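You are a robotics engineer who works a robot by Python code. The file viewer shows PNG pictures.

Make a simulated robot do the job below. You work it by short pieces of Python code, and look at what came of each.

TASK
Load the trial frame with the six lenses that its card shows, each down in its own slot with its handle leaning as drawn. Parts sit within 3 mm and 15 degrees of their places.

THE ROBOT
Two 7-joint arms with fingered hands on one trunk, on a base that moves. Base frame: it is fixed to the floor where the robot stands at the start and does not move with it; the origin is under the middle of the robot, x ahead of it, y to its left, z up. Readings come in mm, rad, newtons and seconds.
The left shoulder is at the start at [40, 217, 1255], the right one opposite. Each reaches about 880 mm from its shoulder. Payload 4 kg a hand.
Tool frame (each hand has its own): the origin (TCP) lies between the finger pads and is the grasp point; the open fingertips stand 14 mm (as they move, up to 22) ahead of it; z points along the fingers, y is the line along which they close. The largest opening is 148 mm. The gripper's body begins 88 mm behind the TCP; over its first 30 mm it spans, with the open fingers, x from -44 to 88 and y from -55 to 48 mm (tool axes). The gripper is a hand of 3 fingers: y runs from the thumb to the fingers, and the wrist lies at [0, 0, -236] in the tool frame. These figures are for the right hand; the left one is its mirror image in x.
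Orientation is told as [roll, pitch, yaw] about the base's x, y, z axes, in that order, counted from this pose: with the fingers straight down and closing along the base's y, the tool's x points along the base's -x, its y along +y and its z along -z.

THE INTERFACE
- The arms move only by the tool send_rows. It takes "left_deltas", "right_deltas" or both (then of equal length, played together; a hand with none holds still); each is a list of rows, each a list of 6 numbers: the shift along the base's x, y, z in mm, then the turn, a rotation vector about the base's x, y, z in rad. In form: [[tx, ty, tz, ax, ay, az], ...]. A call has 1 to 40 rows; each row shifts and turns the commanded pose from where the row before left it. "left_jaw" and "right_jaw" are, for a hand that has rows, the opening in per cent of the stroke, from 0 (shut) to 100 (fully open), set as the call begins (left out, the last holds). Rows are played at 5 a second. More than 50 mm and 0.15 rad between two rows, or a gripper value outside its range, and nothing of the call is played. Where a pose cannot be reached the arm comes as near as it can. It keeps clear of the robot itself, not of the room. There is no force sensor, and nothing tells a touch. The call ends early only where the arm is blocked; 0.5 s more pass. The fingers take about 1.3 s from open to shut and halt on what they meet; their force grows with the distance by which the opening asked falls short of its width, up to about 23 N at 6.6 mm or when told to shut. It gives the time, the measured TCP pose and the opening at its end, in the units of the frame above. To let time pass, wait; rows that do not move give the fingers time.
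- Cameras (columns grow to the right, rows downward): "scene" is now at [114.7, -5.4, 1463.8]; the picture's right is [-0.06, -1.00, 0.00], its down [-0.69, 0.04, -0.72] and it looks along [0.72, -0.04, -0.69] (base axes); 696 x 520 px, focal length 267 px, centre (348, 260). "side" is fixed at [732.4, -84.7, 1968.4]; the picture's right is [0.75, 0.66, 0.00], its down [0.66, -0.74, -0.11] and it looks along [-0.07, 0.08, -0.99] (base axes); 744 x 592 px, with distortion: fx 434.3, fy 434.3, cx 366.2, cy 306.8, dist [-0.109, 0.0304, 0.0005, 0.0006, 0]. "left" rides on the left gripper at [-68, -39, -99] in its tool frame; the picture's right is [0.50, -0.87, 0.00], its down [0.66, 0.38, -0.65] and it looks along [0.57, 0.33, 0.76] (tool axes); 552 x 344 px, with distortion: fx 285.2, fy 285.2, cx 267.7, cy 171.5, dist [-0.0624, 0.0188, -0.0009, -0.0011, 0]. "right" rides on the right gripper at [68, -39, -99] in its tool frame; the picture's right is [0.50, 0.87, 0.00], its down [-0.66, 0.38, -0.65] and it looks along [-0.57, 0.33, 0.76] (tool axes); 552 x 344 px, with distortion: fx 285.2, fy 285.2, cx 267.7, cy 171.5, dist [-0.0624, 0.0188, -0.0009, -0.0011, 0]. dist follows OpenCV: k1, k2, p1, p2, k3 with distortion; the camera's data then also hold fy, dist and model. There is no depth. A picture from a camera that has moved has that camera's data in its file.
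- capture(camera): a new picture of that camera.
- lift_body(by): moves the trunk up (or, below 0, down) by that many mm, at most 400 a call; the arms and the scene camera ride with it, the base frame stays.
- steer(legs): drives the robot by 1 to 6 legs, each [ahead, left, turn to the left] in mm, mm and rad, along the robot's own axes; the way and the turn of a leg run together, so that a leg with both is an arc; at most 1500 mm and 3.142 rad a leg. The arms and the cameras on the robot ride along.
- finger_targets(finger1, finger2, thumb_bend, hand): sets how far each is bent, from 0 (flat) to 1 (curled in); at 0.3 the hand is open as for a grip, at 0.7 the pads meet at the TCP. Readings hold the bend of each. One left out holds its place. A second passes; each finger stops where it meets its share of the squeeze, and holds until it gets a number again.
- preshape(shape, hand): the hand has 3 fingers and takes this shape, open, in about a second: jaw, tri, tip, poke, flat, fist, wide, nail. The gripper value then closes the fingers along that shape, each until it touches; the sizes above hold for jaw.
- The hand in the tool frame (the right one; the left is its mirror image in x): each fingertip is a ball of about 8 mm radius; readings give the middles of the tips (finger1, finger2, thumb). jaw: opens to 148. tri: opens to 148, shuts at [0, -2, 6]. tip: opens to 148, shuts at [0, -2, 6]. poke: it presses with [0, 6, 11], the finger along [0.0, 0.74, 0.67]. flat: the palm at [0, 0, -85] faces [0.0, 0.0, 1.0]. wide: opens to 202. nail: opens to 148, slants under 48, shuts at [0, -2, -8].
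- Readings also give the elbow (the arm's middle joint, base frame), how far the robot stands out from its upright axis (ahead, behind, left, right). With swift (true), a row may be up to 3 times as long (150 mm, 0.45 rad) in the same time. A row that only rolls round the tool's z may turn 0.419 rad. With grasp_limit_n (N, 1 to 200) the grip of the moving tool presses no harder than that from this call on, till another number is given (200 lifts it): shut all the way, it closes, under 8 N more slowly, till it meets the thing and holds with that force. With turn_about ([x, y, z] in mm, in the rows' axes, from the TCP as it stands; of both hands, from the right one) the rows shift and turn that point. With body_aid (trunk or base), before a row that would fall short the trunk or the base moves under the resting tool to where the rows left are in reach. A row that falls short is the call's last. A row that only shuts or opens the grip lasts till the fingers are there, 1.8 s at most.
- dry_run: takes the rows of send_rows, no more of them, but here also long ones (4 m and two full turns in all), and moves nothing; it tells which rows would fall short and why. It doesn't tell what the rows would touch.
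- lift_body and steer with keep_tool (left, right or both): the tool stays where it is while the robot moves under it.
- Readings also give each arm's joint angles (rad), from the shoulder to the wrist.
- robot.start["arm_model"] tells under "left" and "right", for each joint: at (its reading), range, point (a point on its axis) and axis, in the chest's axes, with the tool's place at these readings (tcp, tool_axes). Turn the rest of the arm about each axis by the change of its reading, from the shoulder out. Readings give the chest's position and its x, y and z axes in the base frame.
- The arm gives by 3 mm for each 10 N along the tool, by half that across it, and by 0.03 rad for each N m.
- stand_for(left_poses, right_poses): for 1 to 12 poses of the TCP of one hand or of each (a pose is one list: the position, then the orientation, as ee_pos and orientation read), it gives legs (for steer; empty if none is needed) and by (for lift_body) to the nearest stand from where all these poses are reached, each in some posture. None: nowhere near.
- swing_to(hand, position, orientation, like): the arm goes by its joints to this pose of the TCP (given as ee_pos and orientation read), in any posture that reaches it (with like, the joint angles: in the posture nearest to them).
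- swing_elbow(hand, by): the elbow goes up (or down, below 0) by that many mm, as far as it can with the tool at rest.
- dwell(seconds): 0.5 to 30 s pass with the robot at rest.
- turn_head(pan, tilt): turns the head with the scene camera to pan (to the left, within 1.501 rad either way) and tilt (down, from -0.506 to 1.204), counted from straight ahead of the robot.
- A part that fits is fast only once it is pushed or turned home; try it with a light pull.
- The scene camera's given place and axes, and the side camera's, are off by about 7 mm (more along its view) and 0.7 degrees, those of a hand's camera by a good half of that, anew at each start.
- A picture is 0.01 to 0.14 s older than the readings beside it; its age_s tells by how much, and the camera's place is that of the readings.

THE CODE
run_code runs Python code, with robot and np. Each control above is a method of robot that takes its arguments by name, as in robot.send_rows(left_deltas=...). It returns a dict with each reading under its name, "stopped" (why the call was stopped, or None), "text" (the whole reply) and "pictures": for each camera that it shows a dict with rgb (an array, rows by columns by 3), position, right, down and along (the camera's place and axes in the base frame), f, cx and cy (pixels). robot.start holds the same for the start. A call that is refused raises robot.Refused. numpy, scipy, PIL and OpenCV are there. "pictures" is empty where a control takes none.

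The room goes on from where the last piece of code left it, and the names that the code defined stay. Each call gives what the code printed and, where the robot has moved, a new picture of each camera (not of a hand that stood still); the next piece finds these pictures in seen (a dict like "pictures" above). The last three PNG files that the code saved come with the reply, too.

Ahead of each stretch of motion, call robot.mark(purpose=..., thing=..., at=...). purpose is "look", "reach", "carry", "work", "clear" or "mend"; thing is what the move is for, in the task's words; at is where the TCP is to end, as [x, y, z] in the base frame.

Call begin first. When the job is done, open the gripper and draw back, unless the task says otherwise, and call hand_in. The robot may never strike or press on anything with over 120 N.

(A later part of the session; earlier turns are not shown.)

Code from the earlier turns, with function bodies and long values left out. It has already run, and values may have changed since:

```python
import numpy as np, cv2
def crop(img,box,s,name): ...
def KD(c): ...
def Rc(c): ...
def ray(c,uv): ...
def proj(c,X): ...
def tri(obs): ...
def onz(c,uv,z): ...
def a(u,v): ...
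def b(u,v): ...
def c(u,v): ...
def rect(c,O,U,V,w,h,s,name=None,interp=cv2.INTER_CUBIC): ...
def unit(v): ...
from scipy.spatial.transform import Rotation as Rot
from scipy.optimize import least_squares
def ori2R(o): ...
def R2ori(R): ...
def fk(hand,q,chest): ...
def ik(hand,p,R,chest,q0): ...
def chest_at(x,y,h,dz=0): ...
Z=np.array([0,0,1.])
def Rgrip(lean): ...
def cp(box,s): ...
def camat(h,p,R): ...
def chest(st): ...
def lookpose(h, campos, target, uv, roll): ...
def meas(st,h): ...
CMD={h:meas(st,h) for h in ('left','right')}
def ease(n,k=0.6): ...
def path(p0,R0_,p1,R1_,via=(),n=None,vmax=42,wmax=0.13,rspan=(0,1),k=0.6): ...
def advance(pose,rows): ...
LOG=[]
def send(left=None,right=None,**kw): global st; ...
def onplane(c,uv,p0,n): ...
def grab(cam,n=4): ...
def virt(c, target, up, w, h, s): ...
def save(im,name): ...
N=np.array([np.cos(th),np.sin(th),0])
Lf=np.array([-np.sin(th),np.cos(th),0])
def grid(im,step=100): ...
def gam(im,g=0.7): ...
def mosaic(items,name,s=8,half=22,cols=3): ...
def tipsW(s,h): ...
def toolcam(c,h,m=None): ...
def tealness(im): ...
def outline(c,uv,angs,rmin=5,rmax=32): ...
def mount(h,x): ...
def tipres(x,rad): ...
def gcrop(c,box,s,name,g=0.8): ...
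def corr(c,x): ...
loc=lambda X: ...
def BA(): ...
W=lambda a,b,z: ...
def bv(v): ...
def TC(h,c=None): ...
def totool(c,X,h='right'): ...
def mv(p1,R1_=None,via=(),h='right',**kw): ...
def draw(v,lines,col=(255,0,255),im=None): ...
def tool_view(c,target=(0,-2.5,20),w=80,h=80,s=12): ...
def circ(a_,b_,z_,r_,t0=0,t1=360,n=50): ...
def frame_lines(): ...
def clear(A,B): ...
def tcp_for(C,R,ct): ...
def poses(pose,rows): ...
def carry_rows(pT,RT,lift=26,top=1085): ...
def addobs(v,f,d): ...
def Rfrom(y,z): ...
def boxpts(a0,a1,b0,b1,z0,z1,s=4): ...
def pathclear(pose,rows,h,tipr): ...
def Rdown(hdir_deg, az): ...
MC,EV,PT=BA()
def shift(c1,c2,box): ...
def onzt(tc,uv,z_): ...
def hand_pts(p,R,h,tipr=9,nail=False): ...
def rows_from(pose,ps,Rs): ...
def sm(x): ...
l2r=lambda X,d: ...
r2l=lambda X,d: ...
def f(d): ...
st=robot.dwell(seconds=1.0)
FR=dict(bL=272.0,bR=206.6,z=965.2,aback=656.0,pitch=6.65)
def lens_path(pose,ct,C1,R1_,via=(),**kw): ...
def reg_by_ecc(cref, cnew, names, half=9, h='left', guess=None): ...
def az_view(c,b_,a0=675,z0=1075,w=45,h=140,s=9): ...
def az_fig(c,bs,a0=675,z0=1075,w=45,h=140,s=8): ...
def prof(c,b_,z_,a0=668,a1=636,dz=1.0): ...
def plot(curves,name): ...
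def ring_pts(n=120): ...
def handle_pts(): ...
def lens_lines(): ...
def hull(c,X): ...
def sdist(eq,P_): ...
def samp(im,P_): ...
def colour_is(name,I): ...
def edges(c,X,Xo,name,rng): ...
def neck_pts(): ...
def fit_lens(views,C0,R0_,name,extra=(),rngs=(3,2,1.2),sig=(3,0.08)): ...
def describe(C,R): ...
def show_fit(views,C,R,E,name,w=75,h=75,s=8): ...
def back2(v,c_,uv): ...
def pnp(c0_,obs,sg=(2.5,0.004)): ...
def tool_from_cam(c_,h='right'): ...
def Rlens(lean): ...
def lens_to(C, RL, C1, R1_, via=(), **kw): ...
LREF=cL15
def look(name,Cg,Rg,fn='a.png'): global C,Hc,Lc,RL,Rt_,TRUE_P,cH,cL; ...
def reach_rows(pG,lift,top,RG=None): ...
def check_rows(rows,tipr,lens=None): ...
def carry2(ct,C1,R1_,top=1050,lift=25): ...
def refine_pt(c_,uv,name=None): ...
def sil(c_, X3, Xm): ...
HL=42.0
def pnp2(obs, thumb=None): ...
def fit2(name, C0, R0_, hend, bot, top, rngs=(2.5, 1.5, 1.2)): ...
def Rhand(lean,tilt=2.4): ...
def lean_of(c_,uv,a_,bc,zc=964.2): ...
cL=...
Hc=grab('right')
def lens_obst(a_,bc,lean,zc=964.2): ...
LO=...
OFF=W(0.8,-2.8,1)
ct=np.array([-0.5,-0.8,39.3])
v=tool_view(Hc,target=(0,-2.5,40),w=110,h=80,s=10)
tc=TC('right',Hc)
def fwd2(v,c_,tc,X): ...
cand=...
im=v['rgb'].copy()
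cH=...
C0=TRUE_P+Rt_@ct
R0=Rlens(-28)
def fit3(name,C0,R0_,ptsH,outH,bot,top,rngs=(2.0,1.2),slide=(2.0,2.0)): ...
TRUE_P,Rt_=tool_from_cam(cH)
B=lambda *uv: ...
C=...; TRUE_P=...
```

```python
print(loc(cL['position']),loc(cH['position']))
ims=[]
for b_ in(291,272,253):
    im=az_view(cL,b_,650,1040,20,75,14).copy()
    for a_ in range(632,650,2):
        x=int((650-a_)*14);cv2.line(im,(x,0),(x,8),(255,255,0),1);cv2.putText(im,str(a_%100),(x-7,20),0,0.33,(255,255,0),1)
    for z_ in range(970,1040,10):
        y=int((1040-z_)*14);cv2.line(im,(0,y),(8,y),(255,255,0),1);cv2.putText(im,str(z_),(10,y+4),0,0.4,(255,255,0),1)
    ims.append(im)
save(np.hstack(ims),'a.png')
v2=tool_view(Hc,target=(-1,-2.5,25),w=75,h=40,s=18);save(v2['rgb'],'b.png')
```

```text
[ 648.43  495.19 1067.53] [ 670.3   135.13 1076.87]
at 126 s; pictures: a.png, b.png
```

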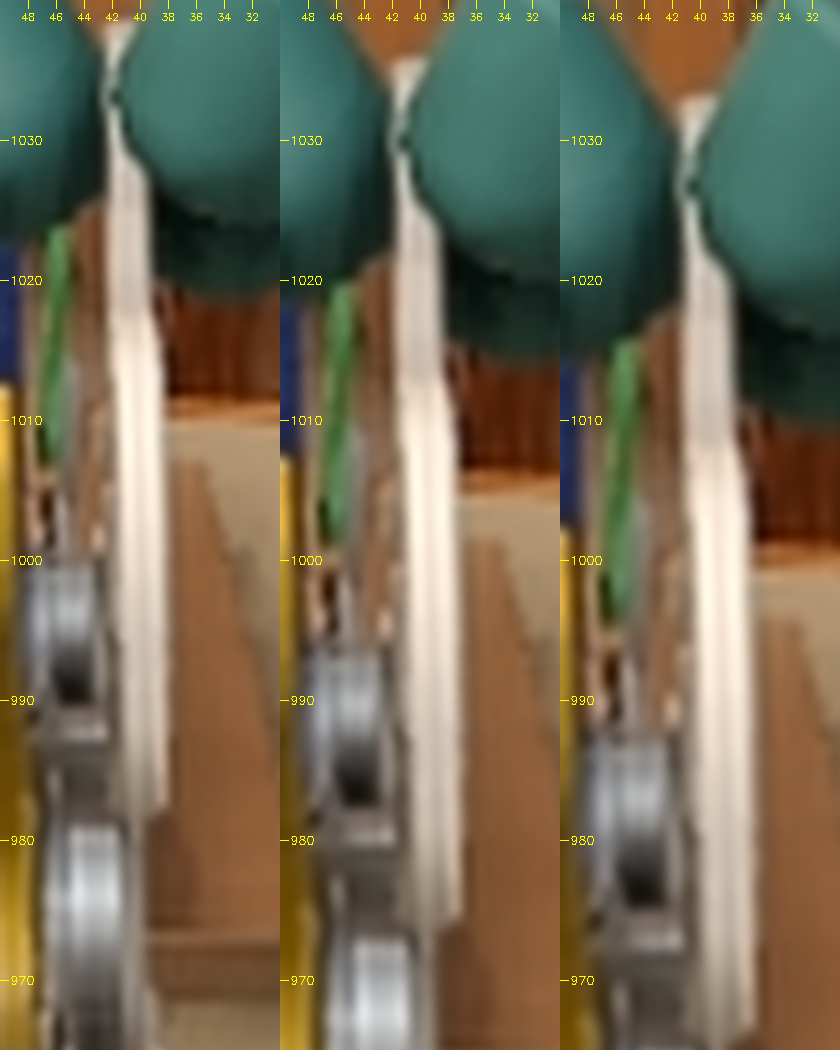

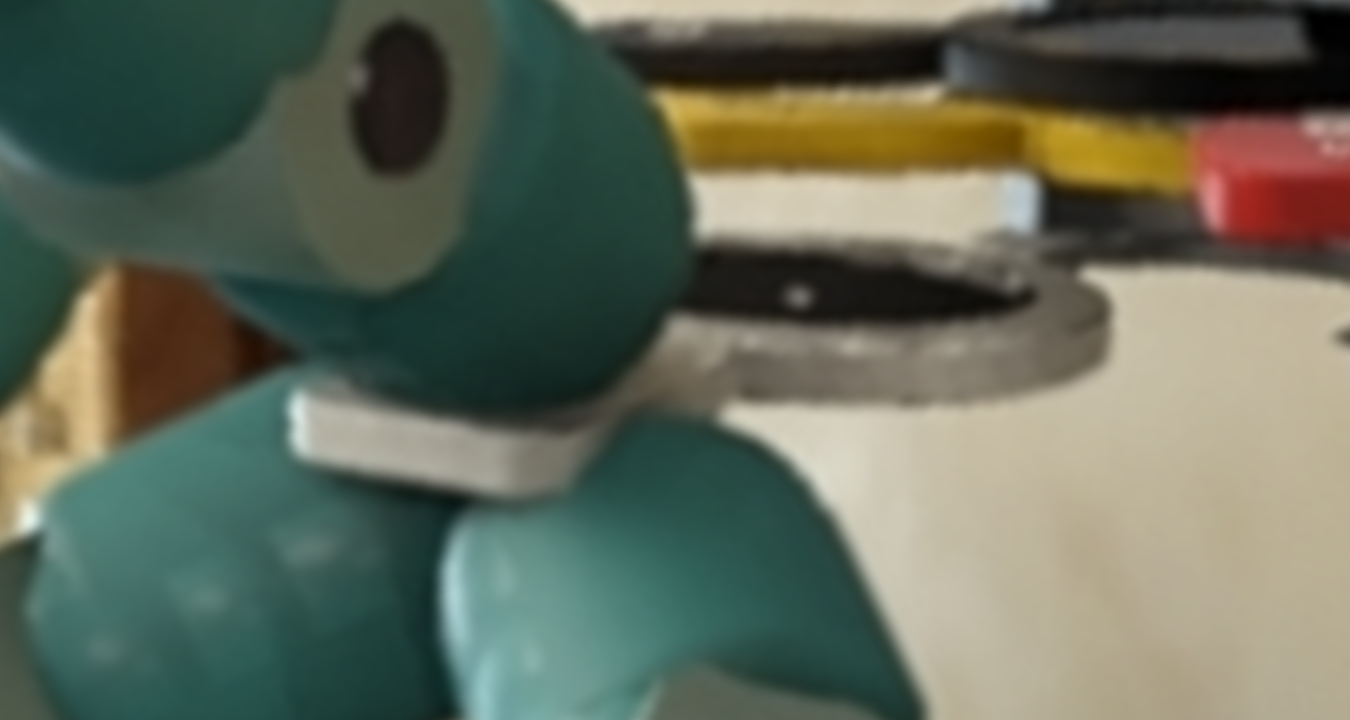

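```python
print(type(LREF),LREF.keys() if isinstance(LREF,dict) else None)
Lc2=grab('left',10);cL2=dict(cL);cL2['rgb']=Lc2['rgb']
ims=[]
for c_,b_ in((LREF,291),(cL2,291)):
    im=az_view(c_,b_,664,1005,32,55,18).copy()
    for a_ in range(634,664,2):
        x=int((664-a_)*18);cv2.line(im,(x,0),(x,8),(255,255,0),1);cv2.putText(im,str(a_%100),(x-7,20),0,0.33,(255,255,0),1)
    for z_ in range(960,1005,10):
        y=int((1005-z_)*18);cv2.line(im,(0,y),(8,y),(255,255,0),1);cv2.putText(im,str(z_),(10,y+4),0,0.4,(255,255,0),1)
    for k in range(4):
        x=(664-(FR['aback']+FR['pitch']*(0.5-k)))*18
        for y in range(0,im.shape[0],24): cv2.line(im,(int(round(x*16)),y*16),(int(round(x*16)),(y+3)*16),(255,0,255),1,cv2.LINE_AA,4)
    ims.append(im)
save(np.hstack(ims),'a.png');print(loc(LREF['position']))
```

```text
<class 'dict'> dict_keys(['position', 'right', 'down', 'along', 'f', 'cx', 'cy', 'fy', 'dist', 'model', 'age_s', 'rgb', 'noise', 'pos_sd'])
[ 648.79  496.45 1067.65]
at 126 s; pictures: a.png
```

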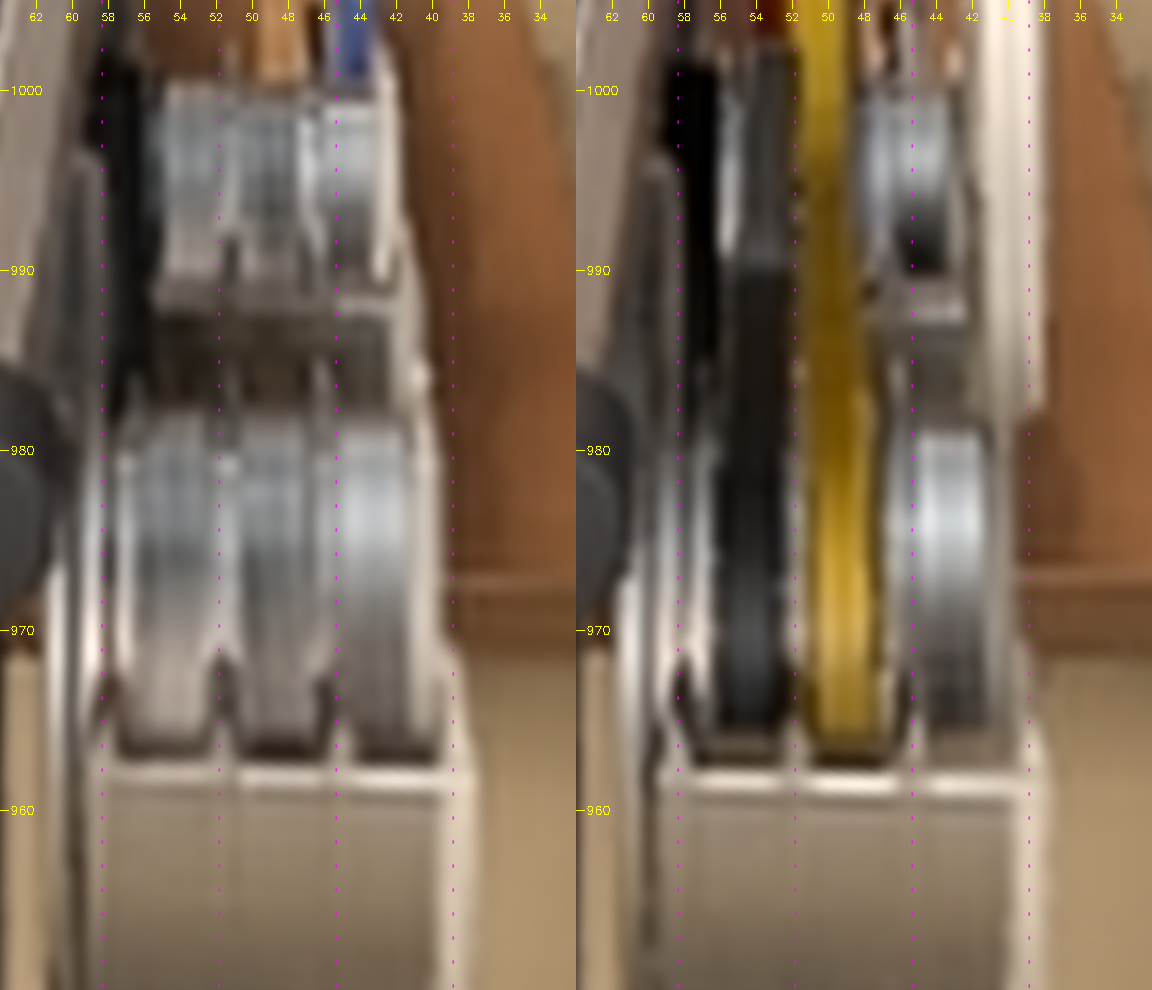

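```python
def mkR(lean,nb,nz):
    R=Rlens(lean);n0=-R[:,1];n1=unit(N+np.tan(np.radians(nb))*Lf+np.tan(np.radians(nz))*Z)*np.sign(n0@N)
    ax=np.cross(n0,n1);return Rot.from_rotvec(ax).as_matrix()@R
C=W(639.3,273.0,995.3);RL=mkR(-33.5,-1.1,-1.9);describe(C,RL)
Ct=W(641.7,272.1,968.8)
rows=lens_to(C,RL,Ct,Rlens(-33),via=[W(641.5,272.2,992),W(641.7,272.1,985)],vmax=5,rspan=(0,0.35))
print(rows.round(3))
P_=poses(CMD['right'],rows);o_=TRUE_P-CMD['right'][0]
print([{k:round(clear(hand_pts(p+o_,R,'right',11),v_),1) for k,v_ in LO.items()} for p,R in P_[-2:]])
assert check_rows(rows,11)
send(right=rows)
look('white',None,None)
save(az_fig(cL,[291,272,250],z0=1030,h=85),'a.png')
v=tool_view(Hc,target=(0,-2.5,40),w=110,h=80,s=10);save(v['rgb'],'b.png')
```

```text
lens centre [639.3 273.  995.3] lean(left+) -58.3 normal.b deg 21.63 normal.z deg 13.33
[[ 0.24 -0.28 -0.48 -0.   -0.03  0.04]
 [ 0.29 -0.34 -0.6  -0.   -0.03  0.05]
 [ 0.32 -0.38 -0.73 -0.   -0.04  0.06]
 [ 0.35 -0.41 -0.86 -0.   -0.04  0.07]
 [ 0.38 -0.43 -0.98 -0.01 -0.05  0.07]
 [ 0.41 -0.43 -1.08 -0.01 -0.05  0.08]
 [ 0.45 -0.43 -1.17 -0.01 -0.06  0.09]
 [ 0.49 -0.42 -1.25 -0.01 -0.06  0.09]
 [ 0.53 -0.39 -1.3  -0.01 -0.07  0.1 ]
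 [ 0.57 -0.35 -1.33 -0.01 -0.07  0.1 ]
 [ 0.52 -0.26 -1.33 -0.01 -0.06  0.09]
 [ 0.07 -0.04 -1.25  0.    0.    0.  ]
 [ 0.06 -0.03 -1.27  0.    0.    0.  ]
 [ 0.04 -0.02 -1.29  0.    0.    0.  ]
 [ 0.03 -0.02 -1.29  0.    0.    0.  ]
 [ 0.03 -0.01 -1.27  0.    0.    0.  ]
 [ 0.02 -0.01 -1.25  0.    0.    0.  ]
 [ 0.01 -0.01 -1.22  0.    0.    0.  ]
 [ 0.01 -0.01 -1.18  0.    0.    0.  ]
 [ 0.01 -0.01 -1.12  0.    0.    0.  ]
 [ 0.01 -0.   -1.06  0.    0.    0.  ]
 [ 0.   -0.   -0.99  0.    0.    0.  ]
 [ 0.   -0.   -0.91  0.    0.    0.  ]
 [ 0.   -0.   -0.82  0.    0.    0.  ]
 [ 0.   -0.   -0.73  0.    0.    0.  ]
 [ 0.   -0.   -0.63  0.    0.    0.  ]
 [ 0.   -0.   -0.54  0.    0.    0.  ]
 [ 0.   -0.   -0.43  0.    0.    0.  ]]
[{'black': np.float64(14.8), 'red': np.float64(-5.9), 'yellow': np.float64(0.7), 'blue': np.float64(-6.8)}, {'black': np.float64(14.4), 'red': np.float64(-6.0), 'yellow': np.float64(0.7), 'blue': np.float64(-6.8)}]
28 room [9, 8, 8, 7, 5, 3, 1, -1, -3, -5, -7, -7, -7, -8, -8, -8, -8, -9, -9, -8, -9, -10, -9, -9, -9, -9, -9, -10]
left 118
every row is in reach
right t 132.0 pos [ 664.1  171.4 1008.2] err [-0.09 -2.36  8.94] rot err deg [-10.3  -22.19  83.89] gap 5.9 tips [[4.8, 3.6, 4.0], [-7.9, 3.1, 5.8], [0.0, -12.3, 7.1]] q [1.358, 0.768, -1.503, 2.227, -2.093, 1.154, 0.264]
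reg 5 dx [-0.54 -2.07  0.18] deg [ 0.03 -0.1   0.2 ] rms px 0.23
at 132 s; pictures: scene, right, side, a.png, b.png
```

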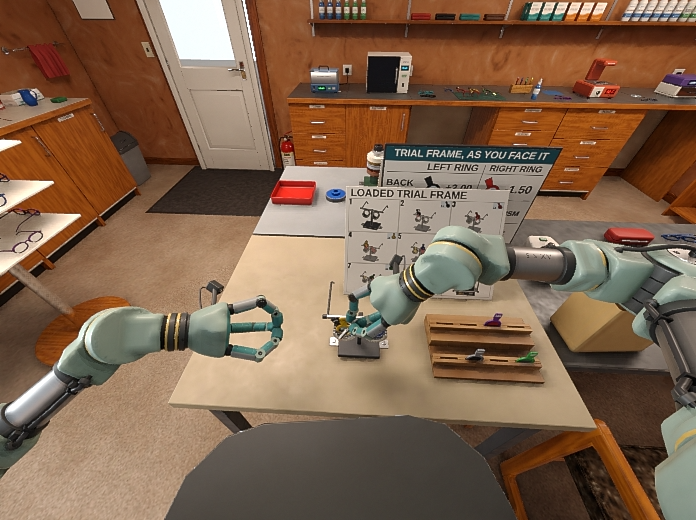

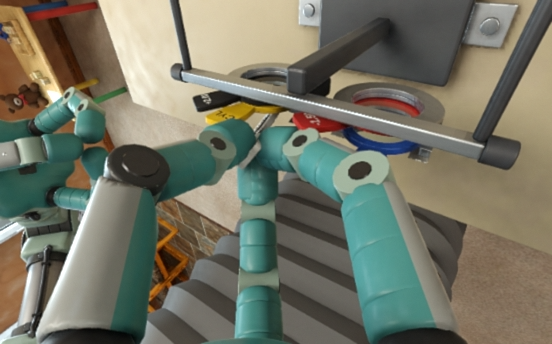

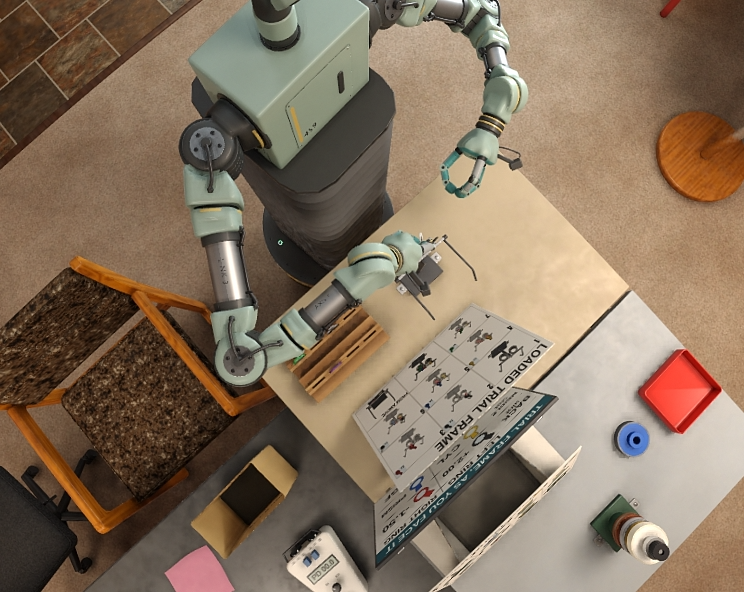

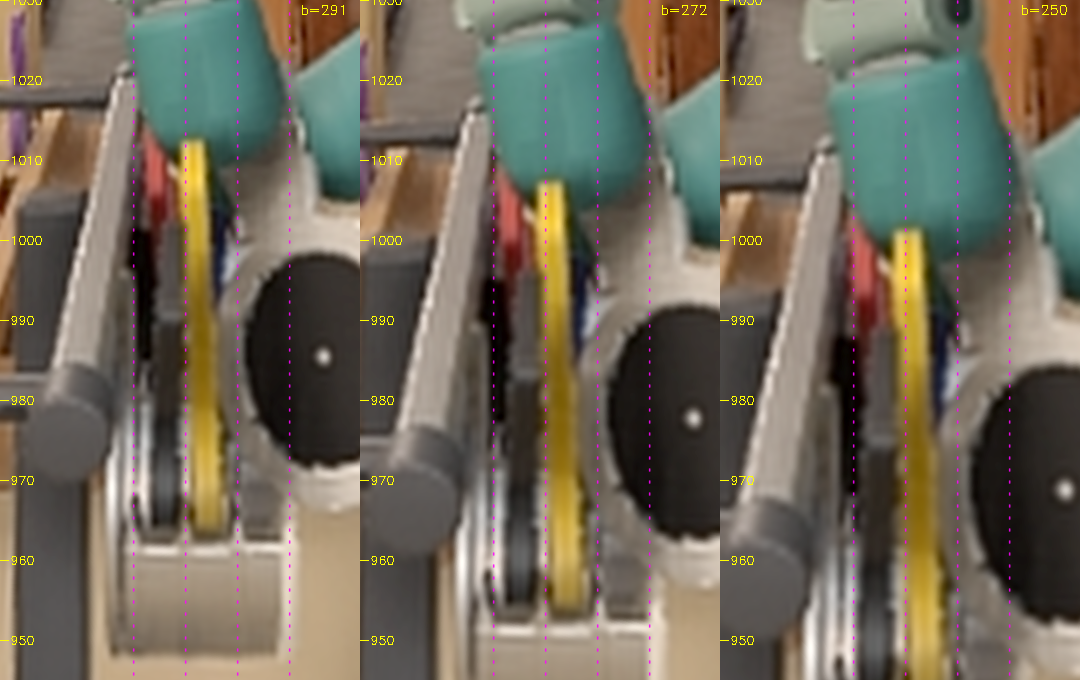

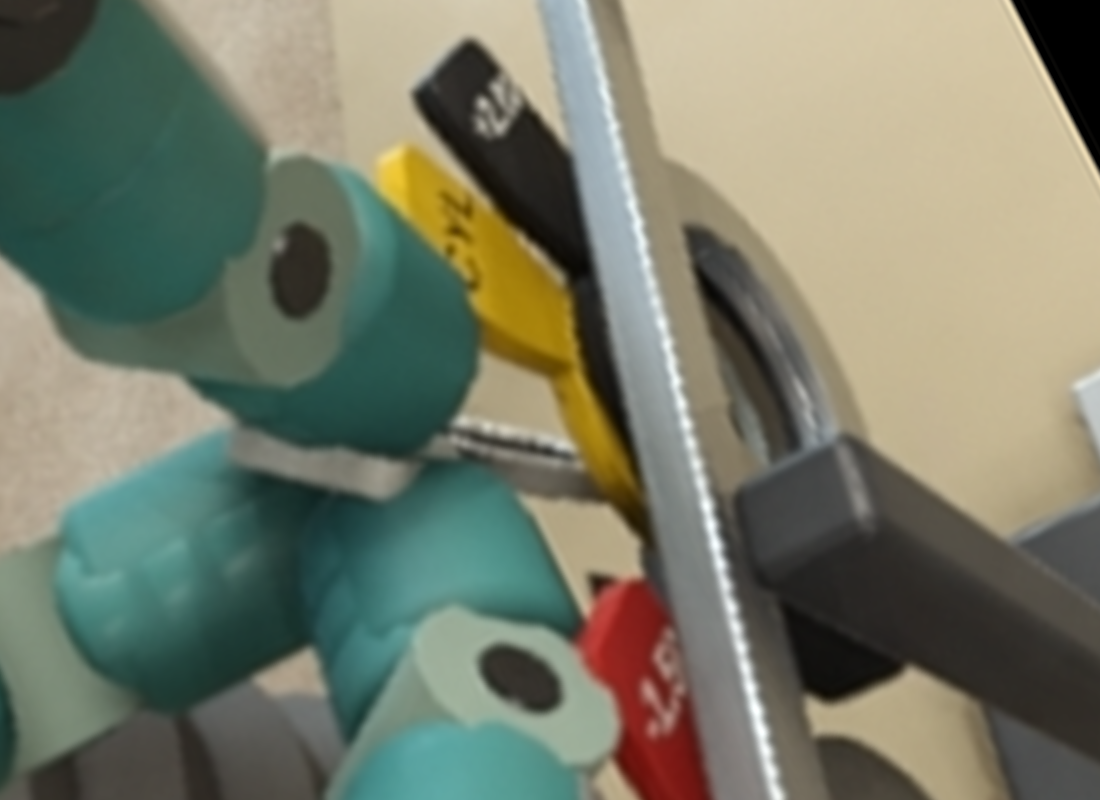

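```python
R0=np.diag([-1.,1,-1])
p,R=meas(st,'right');print(loc(p),loc(p-CMD['right'][0]),np.degrees(Rot.from_matrix(R@CMD['right'][1].T).as_rotvec()))
p2,R2=meas(LOG[-2],'right');print('before',loc(p2),np.degrees(Rot.from_matrix(R2@Rhand(-33).T).as_rotvec()))
print(st['text'])
BAD=rows.copy()
H=hand_pts(p+W(0.8,-2.3,1),R,'right',11)
for k,v_ in LO.items():
    D=np.linalg.norm(H[:,None,:3]-v_[None,:,:3],axis=2)-H[:,None,3]-v_[None,:,3];i,j=np.unravel_index(D.argmin(),D.shape);print(k,D.min().round(1),i//18,i%18,loc(H[i,:3]),loc(v_[j,:3]))
Sc=grab('scene');save(rect(corr(Sc,MC['scene']),W(648,330,1045),-Lf,-Z,180,110,6),'a.png')
v3=tool_view(Hc,target=(10,-2.5,30),w=170,h=130,s=7);save(v3['rgb'],'b.png')
save(az_view(cL,262,690,1060,90,125,8),'c.png')
```

```text
[ 640.05  246.47 1008.2 ] [ 0.18 -2.36  8.94] [-0.58 -0.81 -0.04]
before [ 635.45  252.28 1028.3 ] [-0.28  0.07  0.1 ]
t: 132.0
left_ee_pos: [652.3, 318.8, 1027.3]
left_orientation: [-1.179, 0.367, 0.398]
left_finger_gap: 5.3
left_shape: nail
left_bend: [0.73, 0.73, 0.62]
left_fingertips: [[-8.1, 6.5, -7.7], [9.7, 5.4, -8.7], [-1.0, -11.0, -8.7]]
left_joint angles: [0.286, 0.911, -0.436, 2.243, -1.751, 0.979, -0.515]
left_elbow: [395.4, 714.7, 1038.6]
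right_ee_pos: [664.1, 171.4, 1008.2]
right_orientation: [-0.551, -0.287, 2.531]
right_finger_gap: 5.9
right_shape: jaw
right_bend: [0.71, 0.7, 0.68]
right_fingertips: [[4.8, 3.6, 4.0], [-7.9, 3.1, 5.8], [0.0, -12.3, 7.1]]
right_joint angles: [1.358, 0.768, -1.503, 2.227, -2.093, 1.154, 0.264]
right_elbow: [571.6, -233.8, 1197.8]
right joints allow a turn about the tool's z of: [3.491, -4.189]
trunk travel left (down, up): [-425.0, 81.0]
robot x, y, heading: [258.5, 215.2, -0.008]
stands out: [502.0, 276.0, 578.0, 514.0]
chest position: [261.7, 217.8, 1256.1]
chest axes: [[1.0, -0.0076, -0.0016], [0.0076, 1.0, -0.0001], [0.0016, 0.0001, 1.0]]
head pan, tilt: [-0.061, 0.763]
black 21.7 0 0 [646.12 238.97 999.66] [655.1  259.89 976.63]
red -2.9 0 3 [ 648.8   228.25 1004.72] [655.4  226.21 999.95]
yellow 3.8 2 0 [ 646.92  254.52 1010.64] [ 648.55  267.56 1004.73]
blue -4.5 0 7 [ 652.48  214.68 1010.26] [ 648.85  211.74 1004.65]
at 132 s; pictures: a.png, b.png, c.png
```

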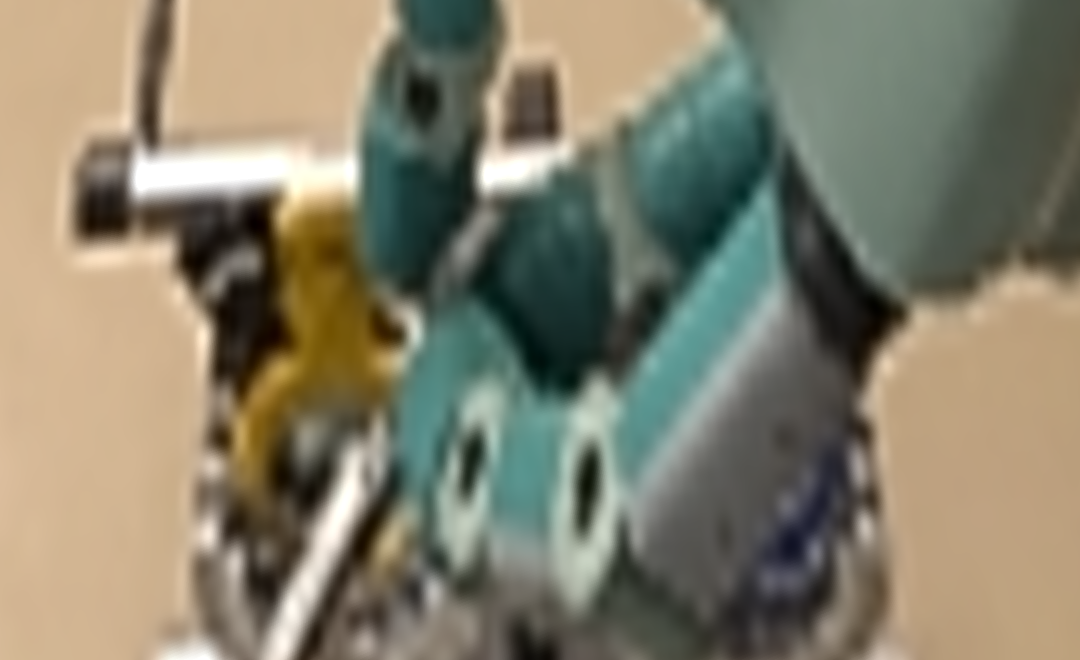

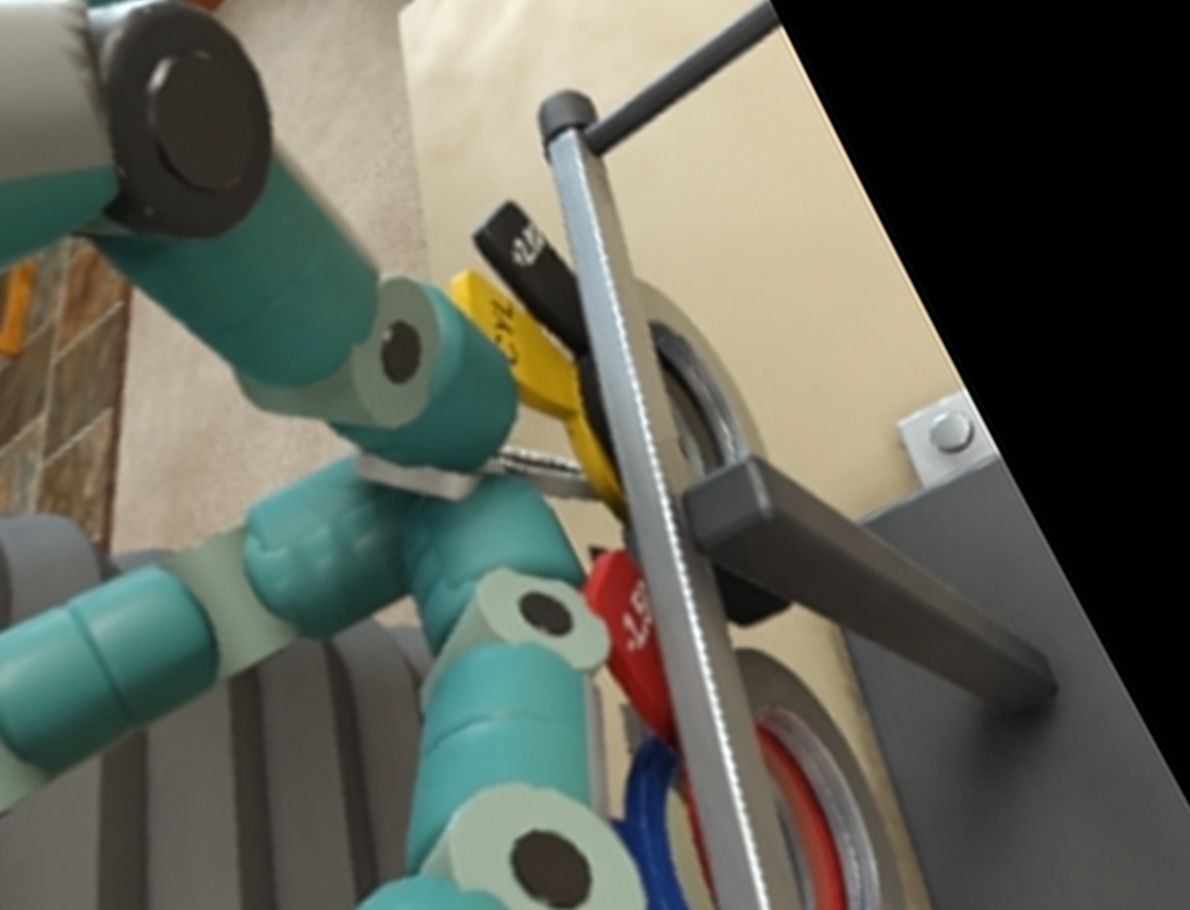

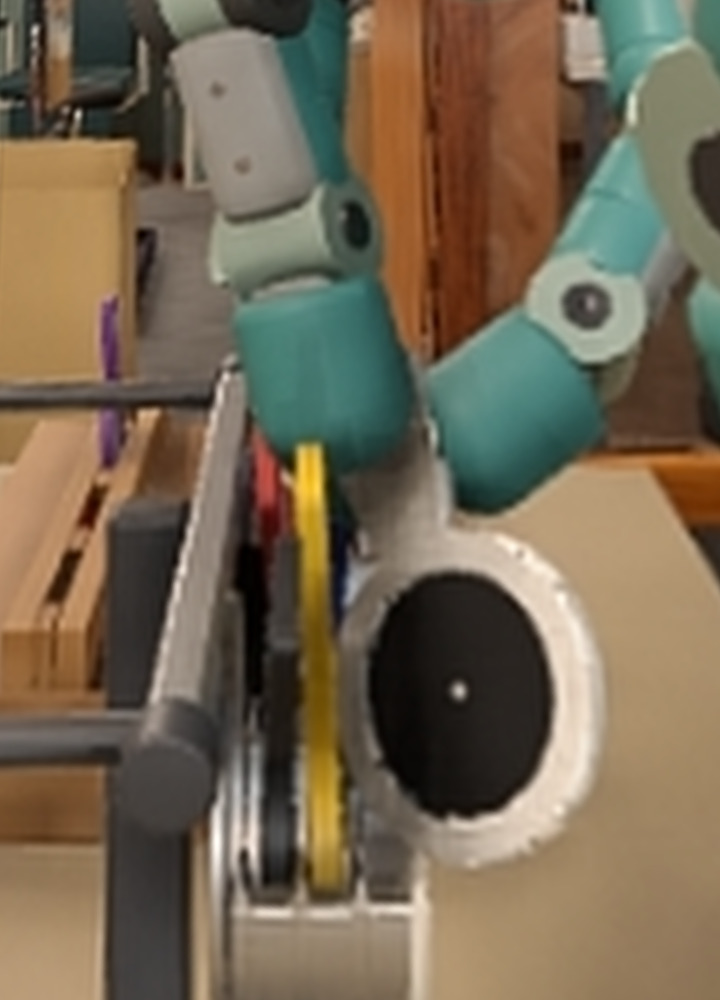

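```python
assert np.allclose(Rgrip(0)[:,2],[0,0,-1])
pH=W(637.8,271.5,996)-OFF-Rhand(-33)@ct
p0,Rn=CMD['right'];print(loc(p0),loc(pH),np.degrees(Rot.from_matrix(Rhand(-33)@Rn.T).magnitude()))
up=np.zeros((3,6));up[:,2]=[4,6,6];up[:,:3]+=np.outer([0,0.3,0.7],W(-1.5,0,0))
pose=advance(CMD['right'],up)
rest=path(*pose,pH,Rhand(-33),n=11,rspan=(0.05,1))
rows=np.vstack([up,rest]);print(rows.round(2))
o_=W(0.8,-2.3,1);P_=poses(CMD['right'],rows)
for p,R in P_: print({k:round(float(clear(hand_pts(p+o_,R,'right',11),v_)),1) for k,v_ in LO.items()})
print(check_rows(rows,11))
print(np.degrees(Rot.from_matrix(P_[-1][1]@meas(LOG[-2],'right')[1].T).as_rotvec()))
```

```text
[639.87 248.83 999.26] [ 634.55  252.51 1027.63] 57.10290758815108
[[ 0.    0.    4.    0.    0.    0.  ]
 [-0.45  0.05  6.    0.    0.    0.  ]
 [-1.04  0.12  6.    0.    0.    0.  ]
 [-0.16  0.2   0.6   0.    0.    0.  ]
 [-0.24  0.29  0.89  0.    0.04 -0.06]
 [-0.31  0.38  1.14  0.01  0.05 -0.08]
 [-0.36  0.44  1.34  0.01  0.06 -0.09]
 [-0.4   0.48  1.46  0.01  0.07 -0.1 ]
 [-0.41  0.5   1.51  0.01  0.07 -0.11]
 [-0.4   0.48  1.46  0.01  0.07 -0.1 ]
 [-0.36  0.44  1.34  0.01  0.06 -0.09]
 [-0.31  0.38  1.14  0.01  0.05 -0.08]
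 [-0.24  0.29  0.89  0.    0.04 -0.06]
 [-0.16  0.2   0.6   0.    0.03 -0.04]]
{'black': 16.8, 'red': -5.4, 'yellow': 0.2, 'blue': -6.1}
{'black': 21.1, 'red': -1.8, 'yellow': 2.3, 'blue': -3.1}
{'black': 25.9, 'red': 3.7, 'yellow': 6.5, 'blue': 1.6}
{'black': 26.3, 'red': 4.3, 'yellow': 6.9, 'blue': 2.2}
{'black': 27.2, 'red': 5.6, 'yellow': 7.4, 'blue': 2.4}
{'black': 28.4, 'red': 7.4, 'yellow': 8.0, 'blue': 3.3}
{'black': 29.8, 'red': 9.7, 'yellow': 8.8, 'blue': 5.2}
{'black': 30.7, 'red': 12.5, 'yellow': 9.8, 'blue': 8.0}
{'black': 31.6, 'red': 15.6, 'yellow': 10.7, 'blue': 11.6}
{'black': 32.5, 'red': 18.5, 'yellow': 11.7, 'blue': 15.5}
{'black': 33.4, 'red': 21.2, 'yellow': 12.6, 'blue': 19.2}
{'black': 34.2, 'red': 23.4, 'yellow': 13.4, 'blue': 22.2}
{'black': 34.8, 'red': 25.0, 'yellow': 14.0, 'blue': 24.5}
{'black': 35.2, 'red': 26.1, 'yellow': 14.4, 'blue': 26.1}
14 room [-10, -8, -6, -6, -5, -3, -1, 1, 3, 5, 7, 8, 9, 9]
left 117
every row is in reach
True
[ 0.28 -0.07 -0.1 ]
at 132 s; pictures: scene, side
```

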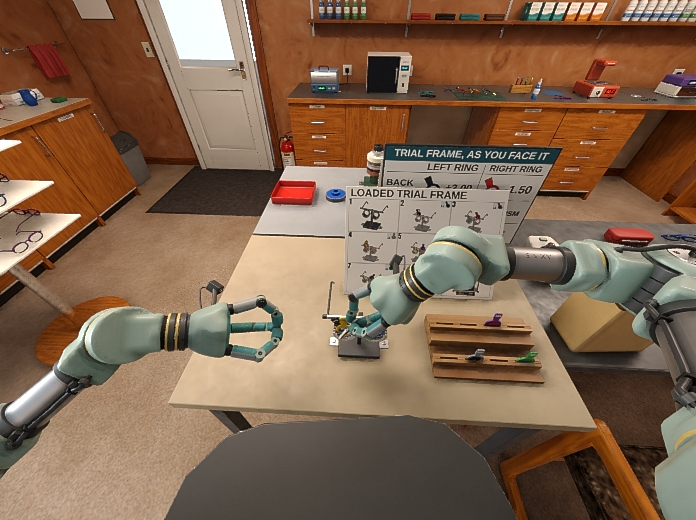

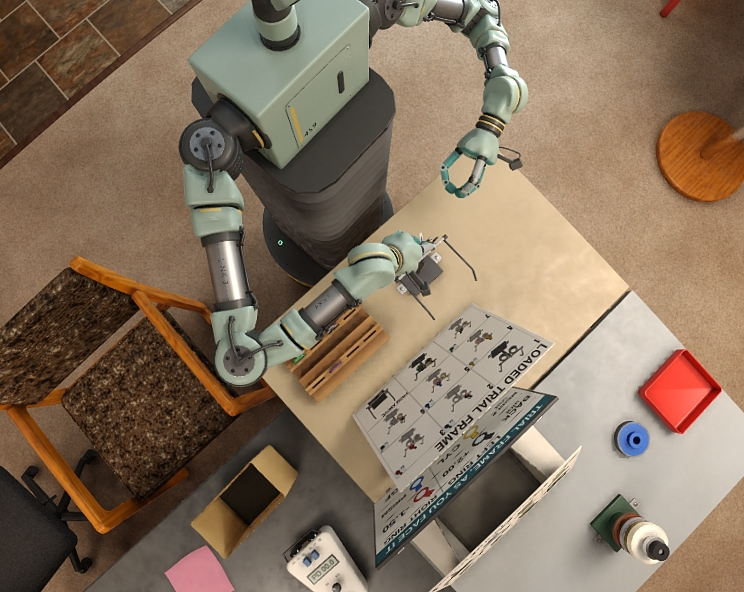

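```python
up=np.zeros((3,6));up[:,2]=[4,6,6];up[:,:3]+=np.outer([0,0.4,0.6],W(-3,0,0))
pose=advance(CMD['right'],up)
rows=np.vstack([up,path(*pose,pH,Rhand(-33),n=11,rspan=(0.05,1))])
assert np.degrees(Rot.from_matrix(advance(CMD['right'],rows)[1]@meas(LOG[-2],'right')[1].T).magnitude())<1
robot.mark(purpose='mend',thing='white PH lens, back to above its slot',at=[float(x) for x in pH])
send(right=rows)
look('white',None,None)
save(az_fig(cL,[291,272,250],z0=1050,h=105),'a.png')
v=tool_view(Hc,target=(0,-2.5,40),w=110,h=80,s=10);save(v['rgb'],'b.png')
Sc=grab('scene');save(rect(corr(Sc,MC['scene']),W(642,330,1045),-Lf,-Z,180,110,6),'c.png')
```

```text
right t 135.3 pos [ 658.9  177.4 1029.5] err [-0.44 -0.63  1.87] rot err deg [-0.29 -0.02  0.09] gap 5.5 tips [[5.8, 3.8, 5.2], [-5.8, 4.2, 5.5], [0.1, -10.6, 4.9]] q [1.288, 0.716, -1.316, 2.26, -2.171, 1.403, 1.234]
reg 6 dx [-1.69 -1.14  0.23] deg [-0.08 -0.18  0.09] rms px 0.23
at 135 s; pictures: scene, right, side, a.png, b.png, c.png
```

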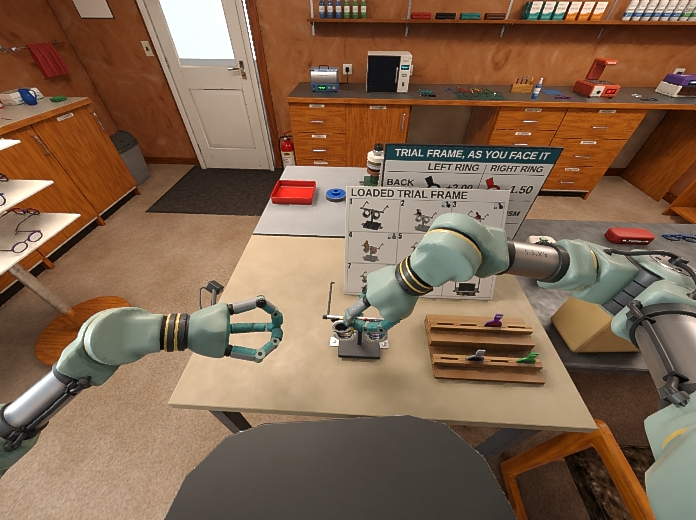

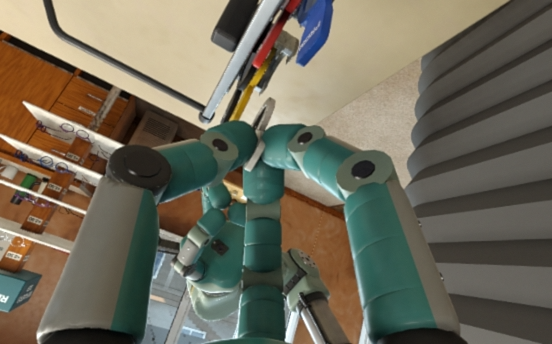

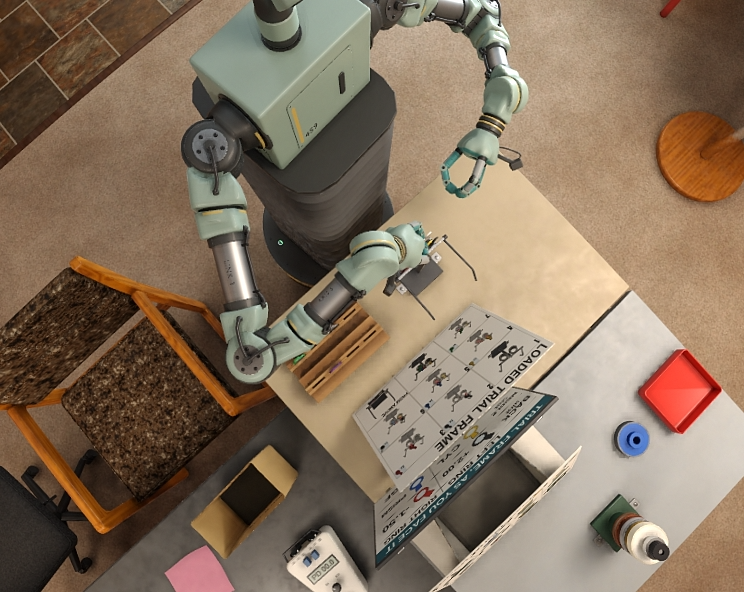

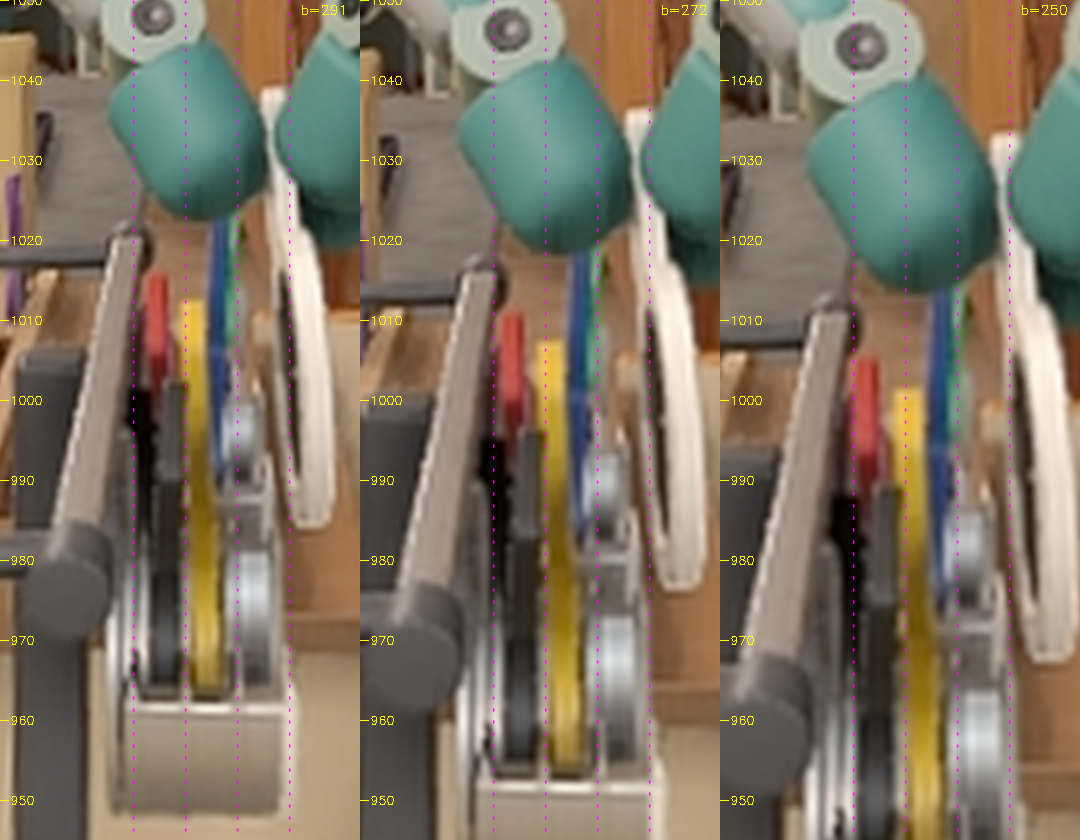

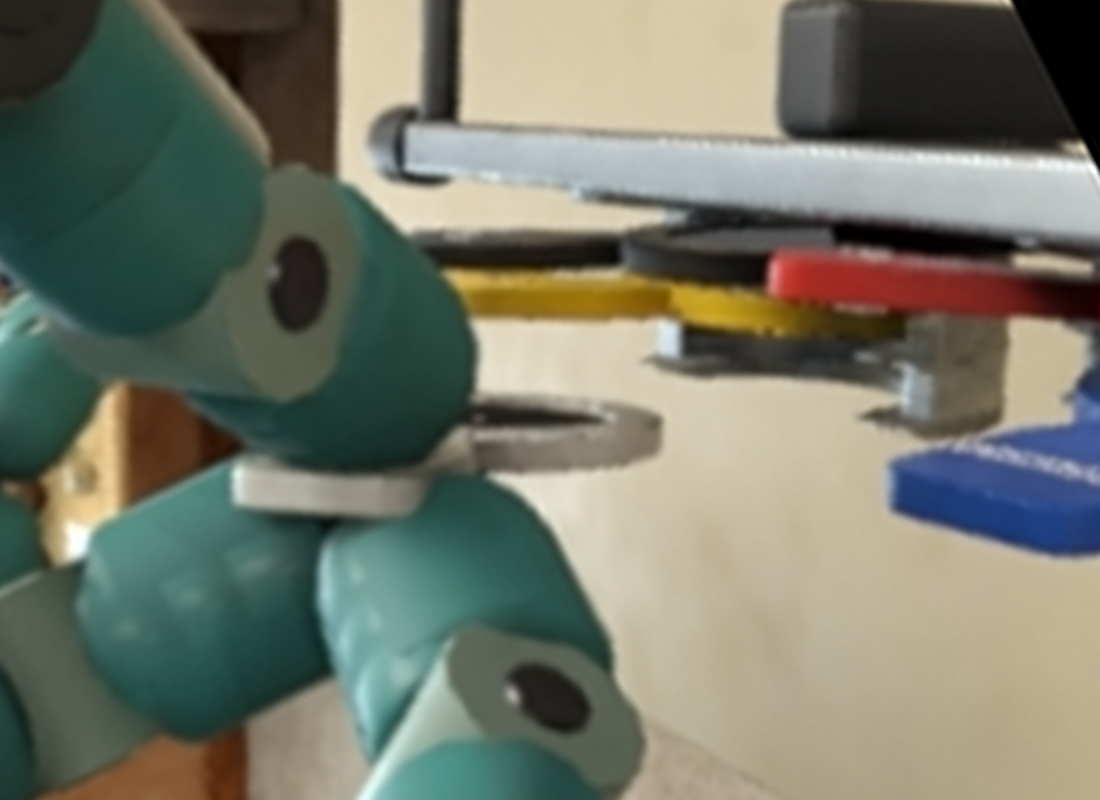

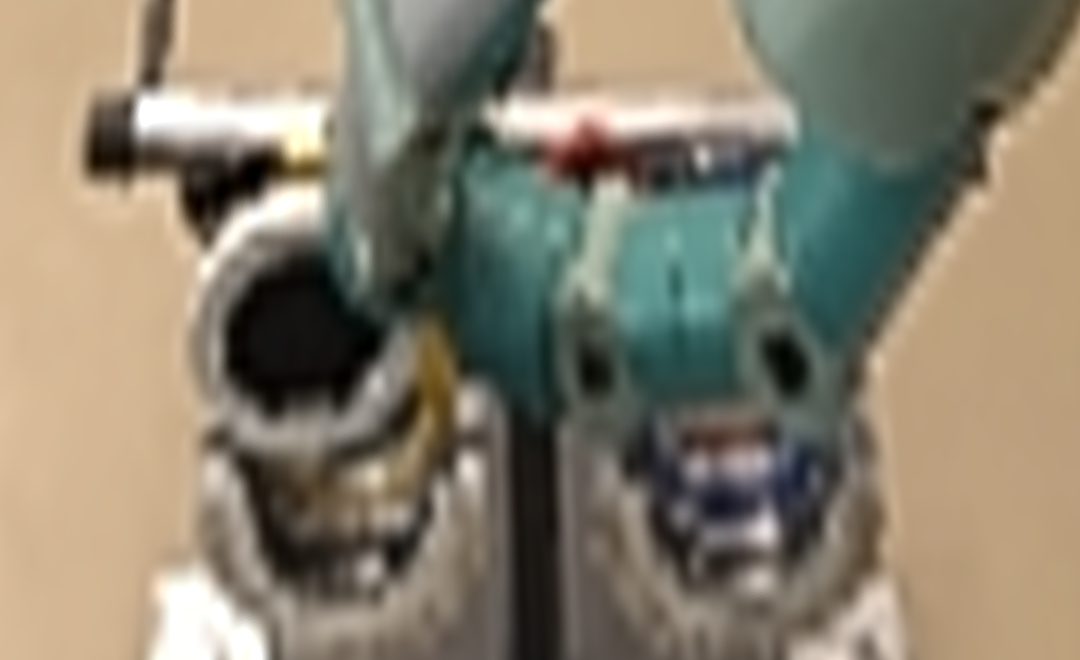

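```python
tc=TC('right',Hc)
cH=pnp2([(PT['barL'],B(397,146)),(cand['Fl'],B(671,338)),(cand['Fr'],B(919,388)),(PT['post'],B(820,62))])
TRUE_P,Rt_=tool_from_cam(cH);print(loc(TRUE_P),loc(TRUE_P-CMD['right'][0]))
Cg=W(636.5,277,997);Rg=mkR(-44,6,-4);describe(Cg,Rg)
C,RL,TRUE_P=fit3('white',Cg,Rg,[([0,0,-HL],B(320,492))],[B(662,425),B(520,472),B(600,467),B(540,393),B(620,402)],W(634.4,272,976.3),W(639.6,250,1033.5),rngs=(2.5,1.5,1.2))
print(loc(TRUE_P),'ct',Rt_.T@(C-TRUE_P))
print('red',lean_of(cH,B(800,272),655.4,206.6),'blue',lean_of(cH,B(975,513),648.85,206.6))
ims=[]
for b_ in(296,277,258):
    im=az_view(cL,b_,646,1040,20,75,14).copy()
    for a_ in range(628,646,2):
        x=int((646-a_)*14);cv2.line(im,(x,0),(x,8),(255,255,0),1);cv2.putText(im,str(a_%100),(x-7,20),0,0.33,(255,255,0),1)
    for z_ in range(970,1040,10):
        y=int((1040-z_)*14);cv2.line(im,(0,y),(8,y),(255,255,0),1);cv2.putText(im,str(z_),(10,y+4),0,0.4,(255,255,0),1)
    ims.append(im)
save(np.hstack(ims),'b.png')
v3=tool_view(Hc,target=(40,-2.5,30),w=110,h=70,s=10);save(v3['rgb'],'c.png')
```

```text
pnp dx [ 0.69 -1.45 -1.81] [ 0.02 -0.11 -0.22] [ 2.3 -2.9 -1.1  1.4  1.9  1.7 -1.4 -0.9  0.3 -0.6 -0.7  0.1 -0.5 -0.9]
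[ 636.41  250.09 1028.21] [ 1.86 -2.42  0.58]
lens centre [636.5 277.  997. ] lean(left+) -43.9 normal.b deg 5.96 normal.z deg -3.96
[-0.1  0.4  0.8  0.6 -0.1  0.8 -0.5 -0.6 -2.6 -0.4  1.3  1.9 -0.2 -0.4 -1.9 -0.3  1.1  0.9 -0.8]
lens centre [636.14 278.05 999.5 ] lean(left+) -44.5 normal.b deg 1.5 normal.z deg -4.44
edges [42, 2] slide [-1.47 -0.8 ]
lens centre [635.87 278.2  999.53] lean(left+) -44.4 normal.b deg 1.27 normal.z deg -4.83
[ 635.11  249.41 1028.59] ct [-8.51  0.78 40.02]
red (np.float64(26.0), np.float64(658.2)) blue (np.float64(-5.1), np.float64(646.0))
at 135 s; pictures: a.png, b.png, c.png
```

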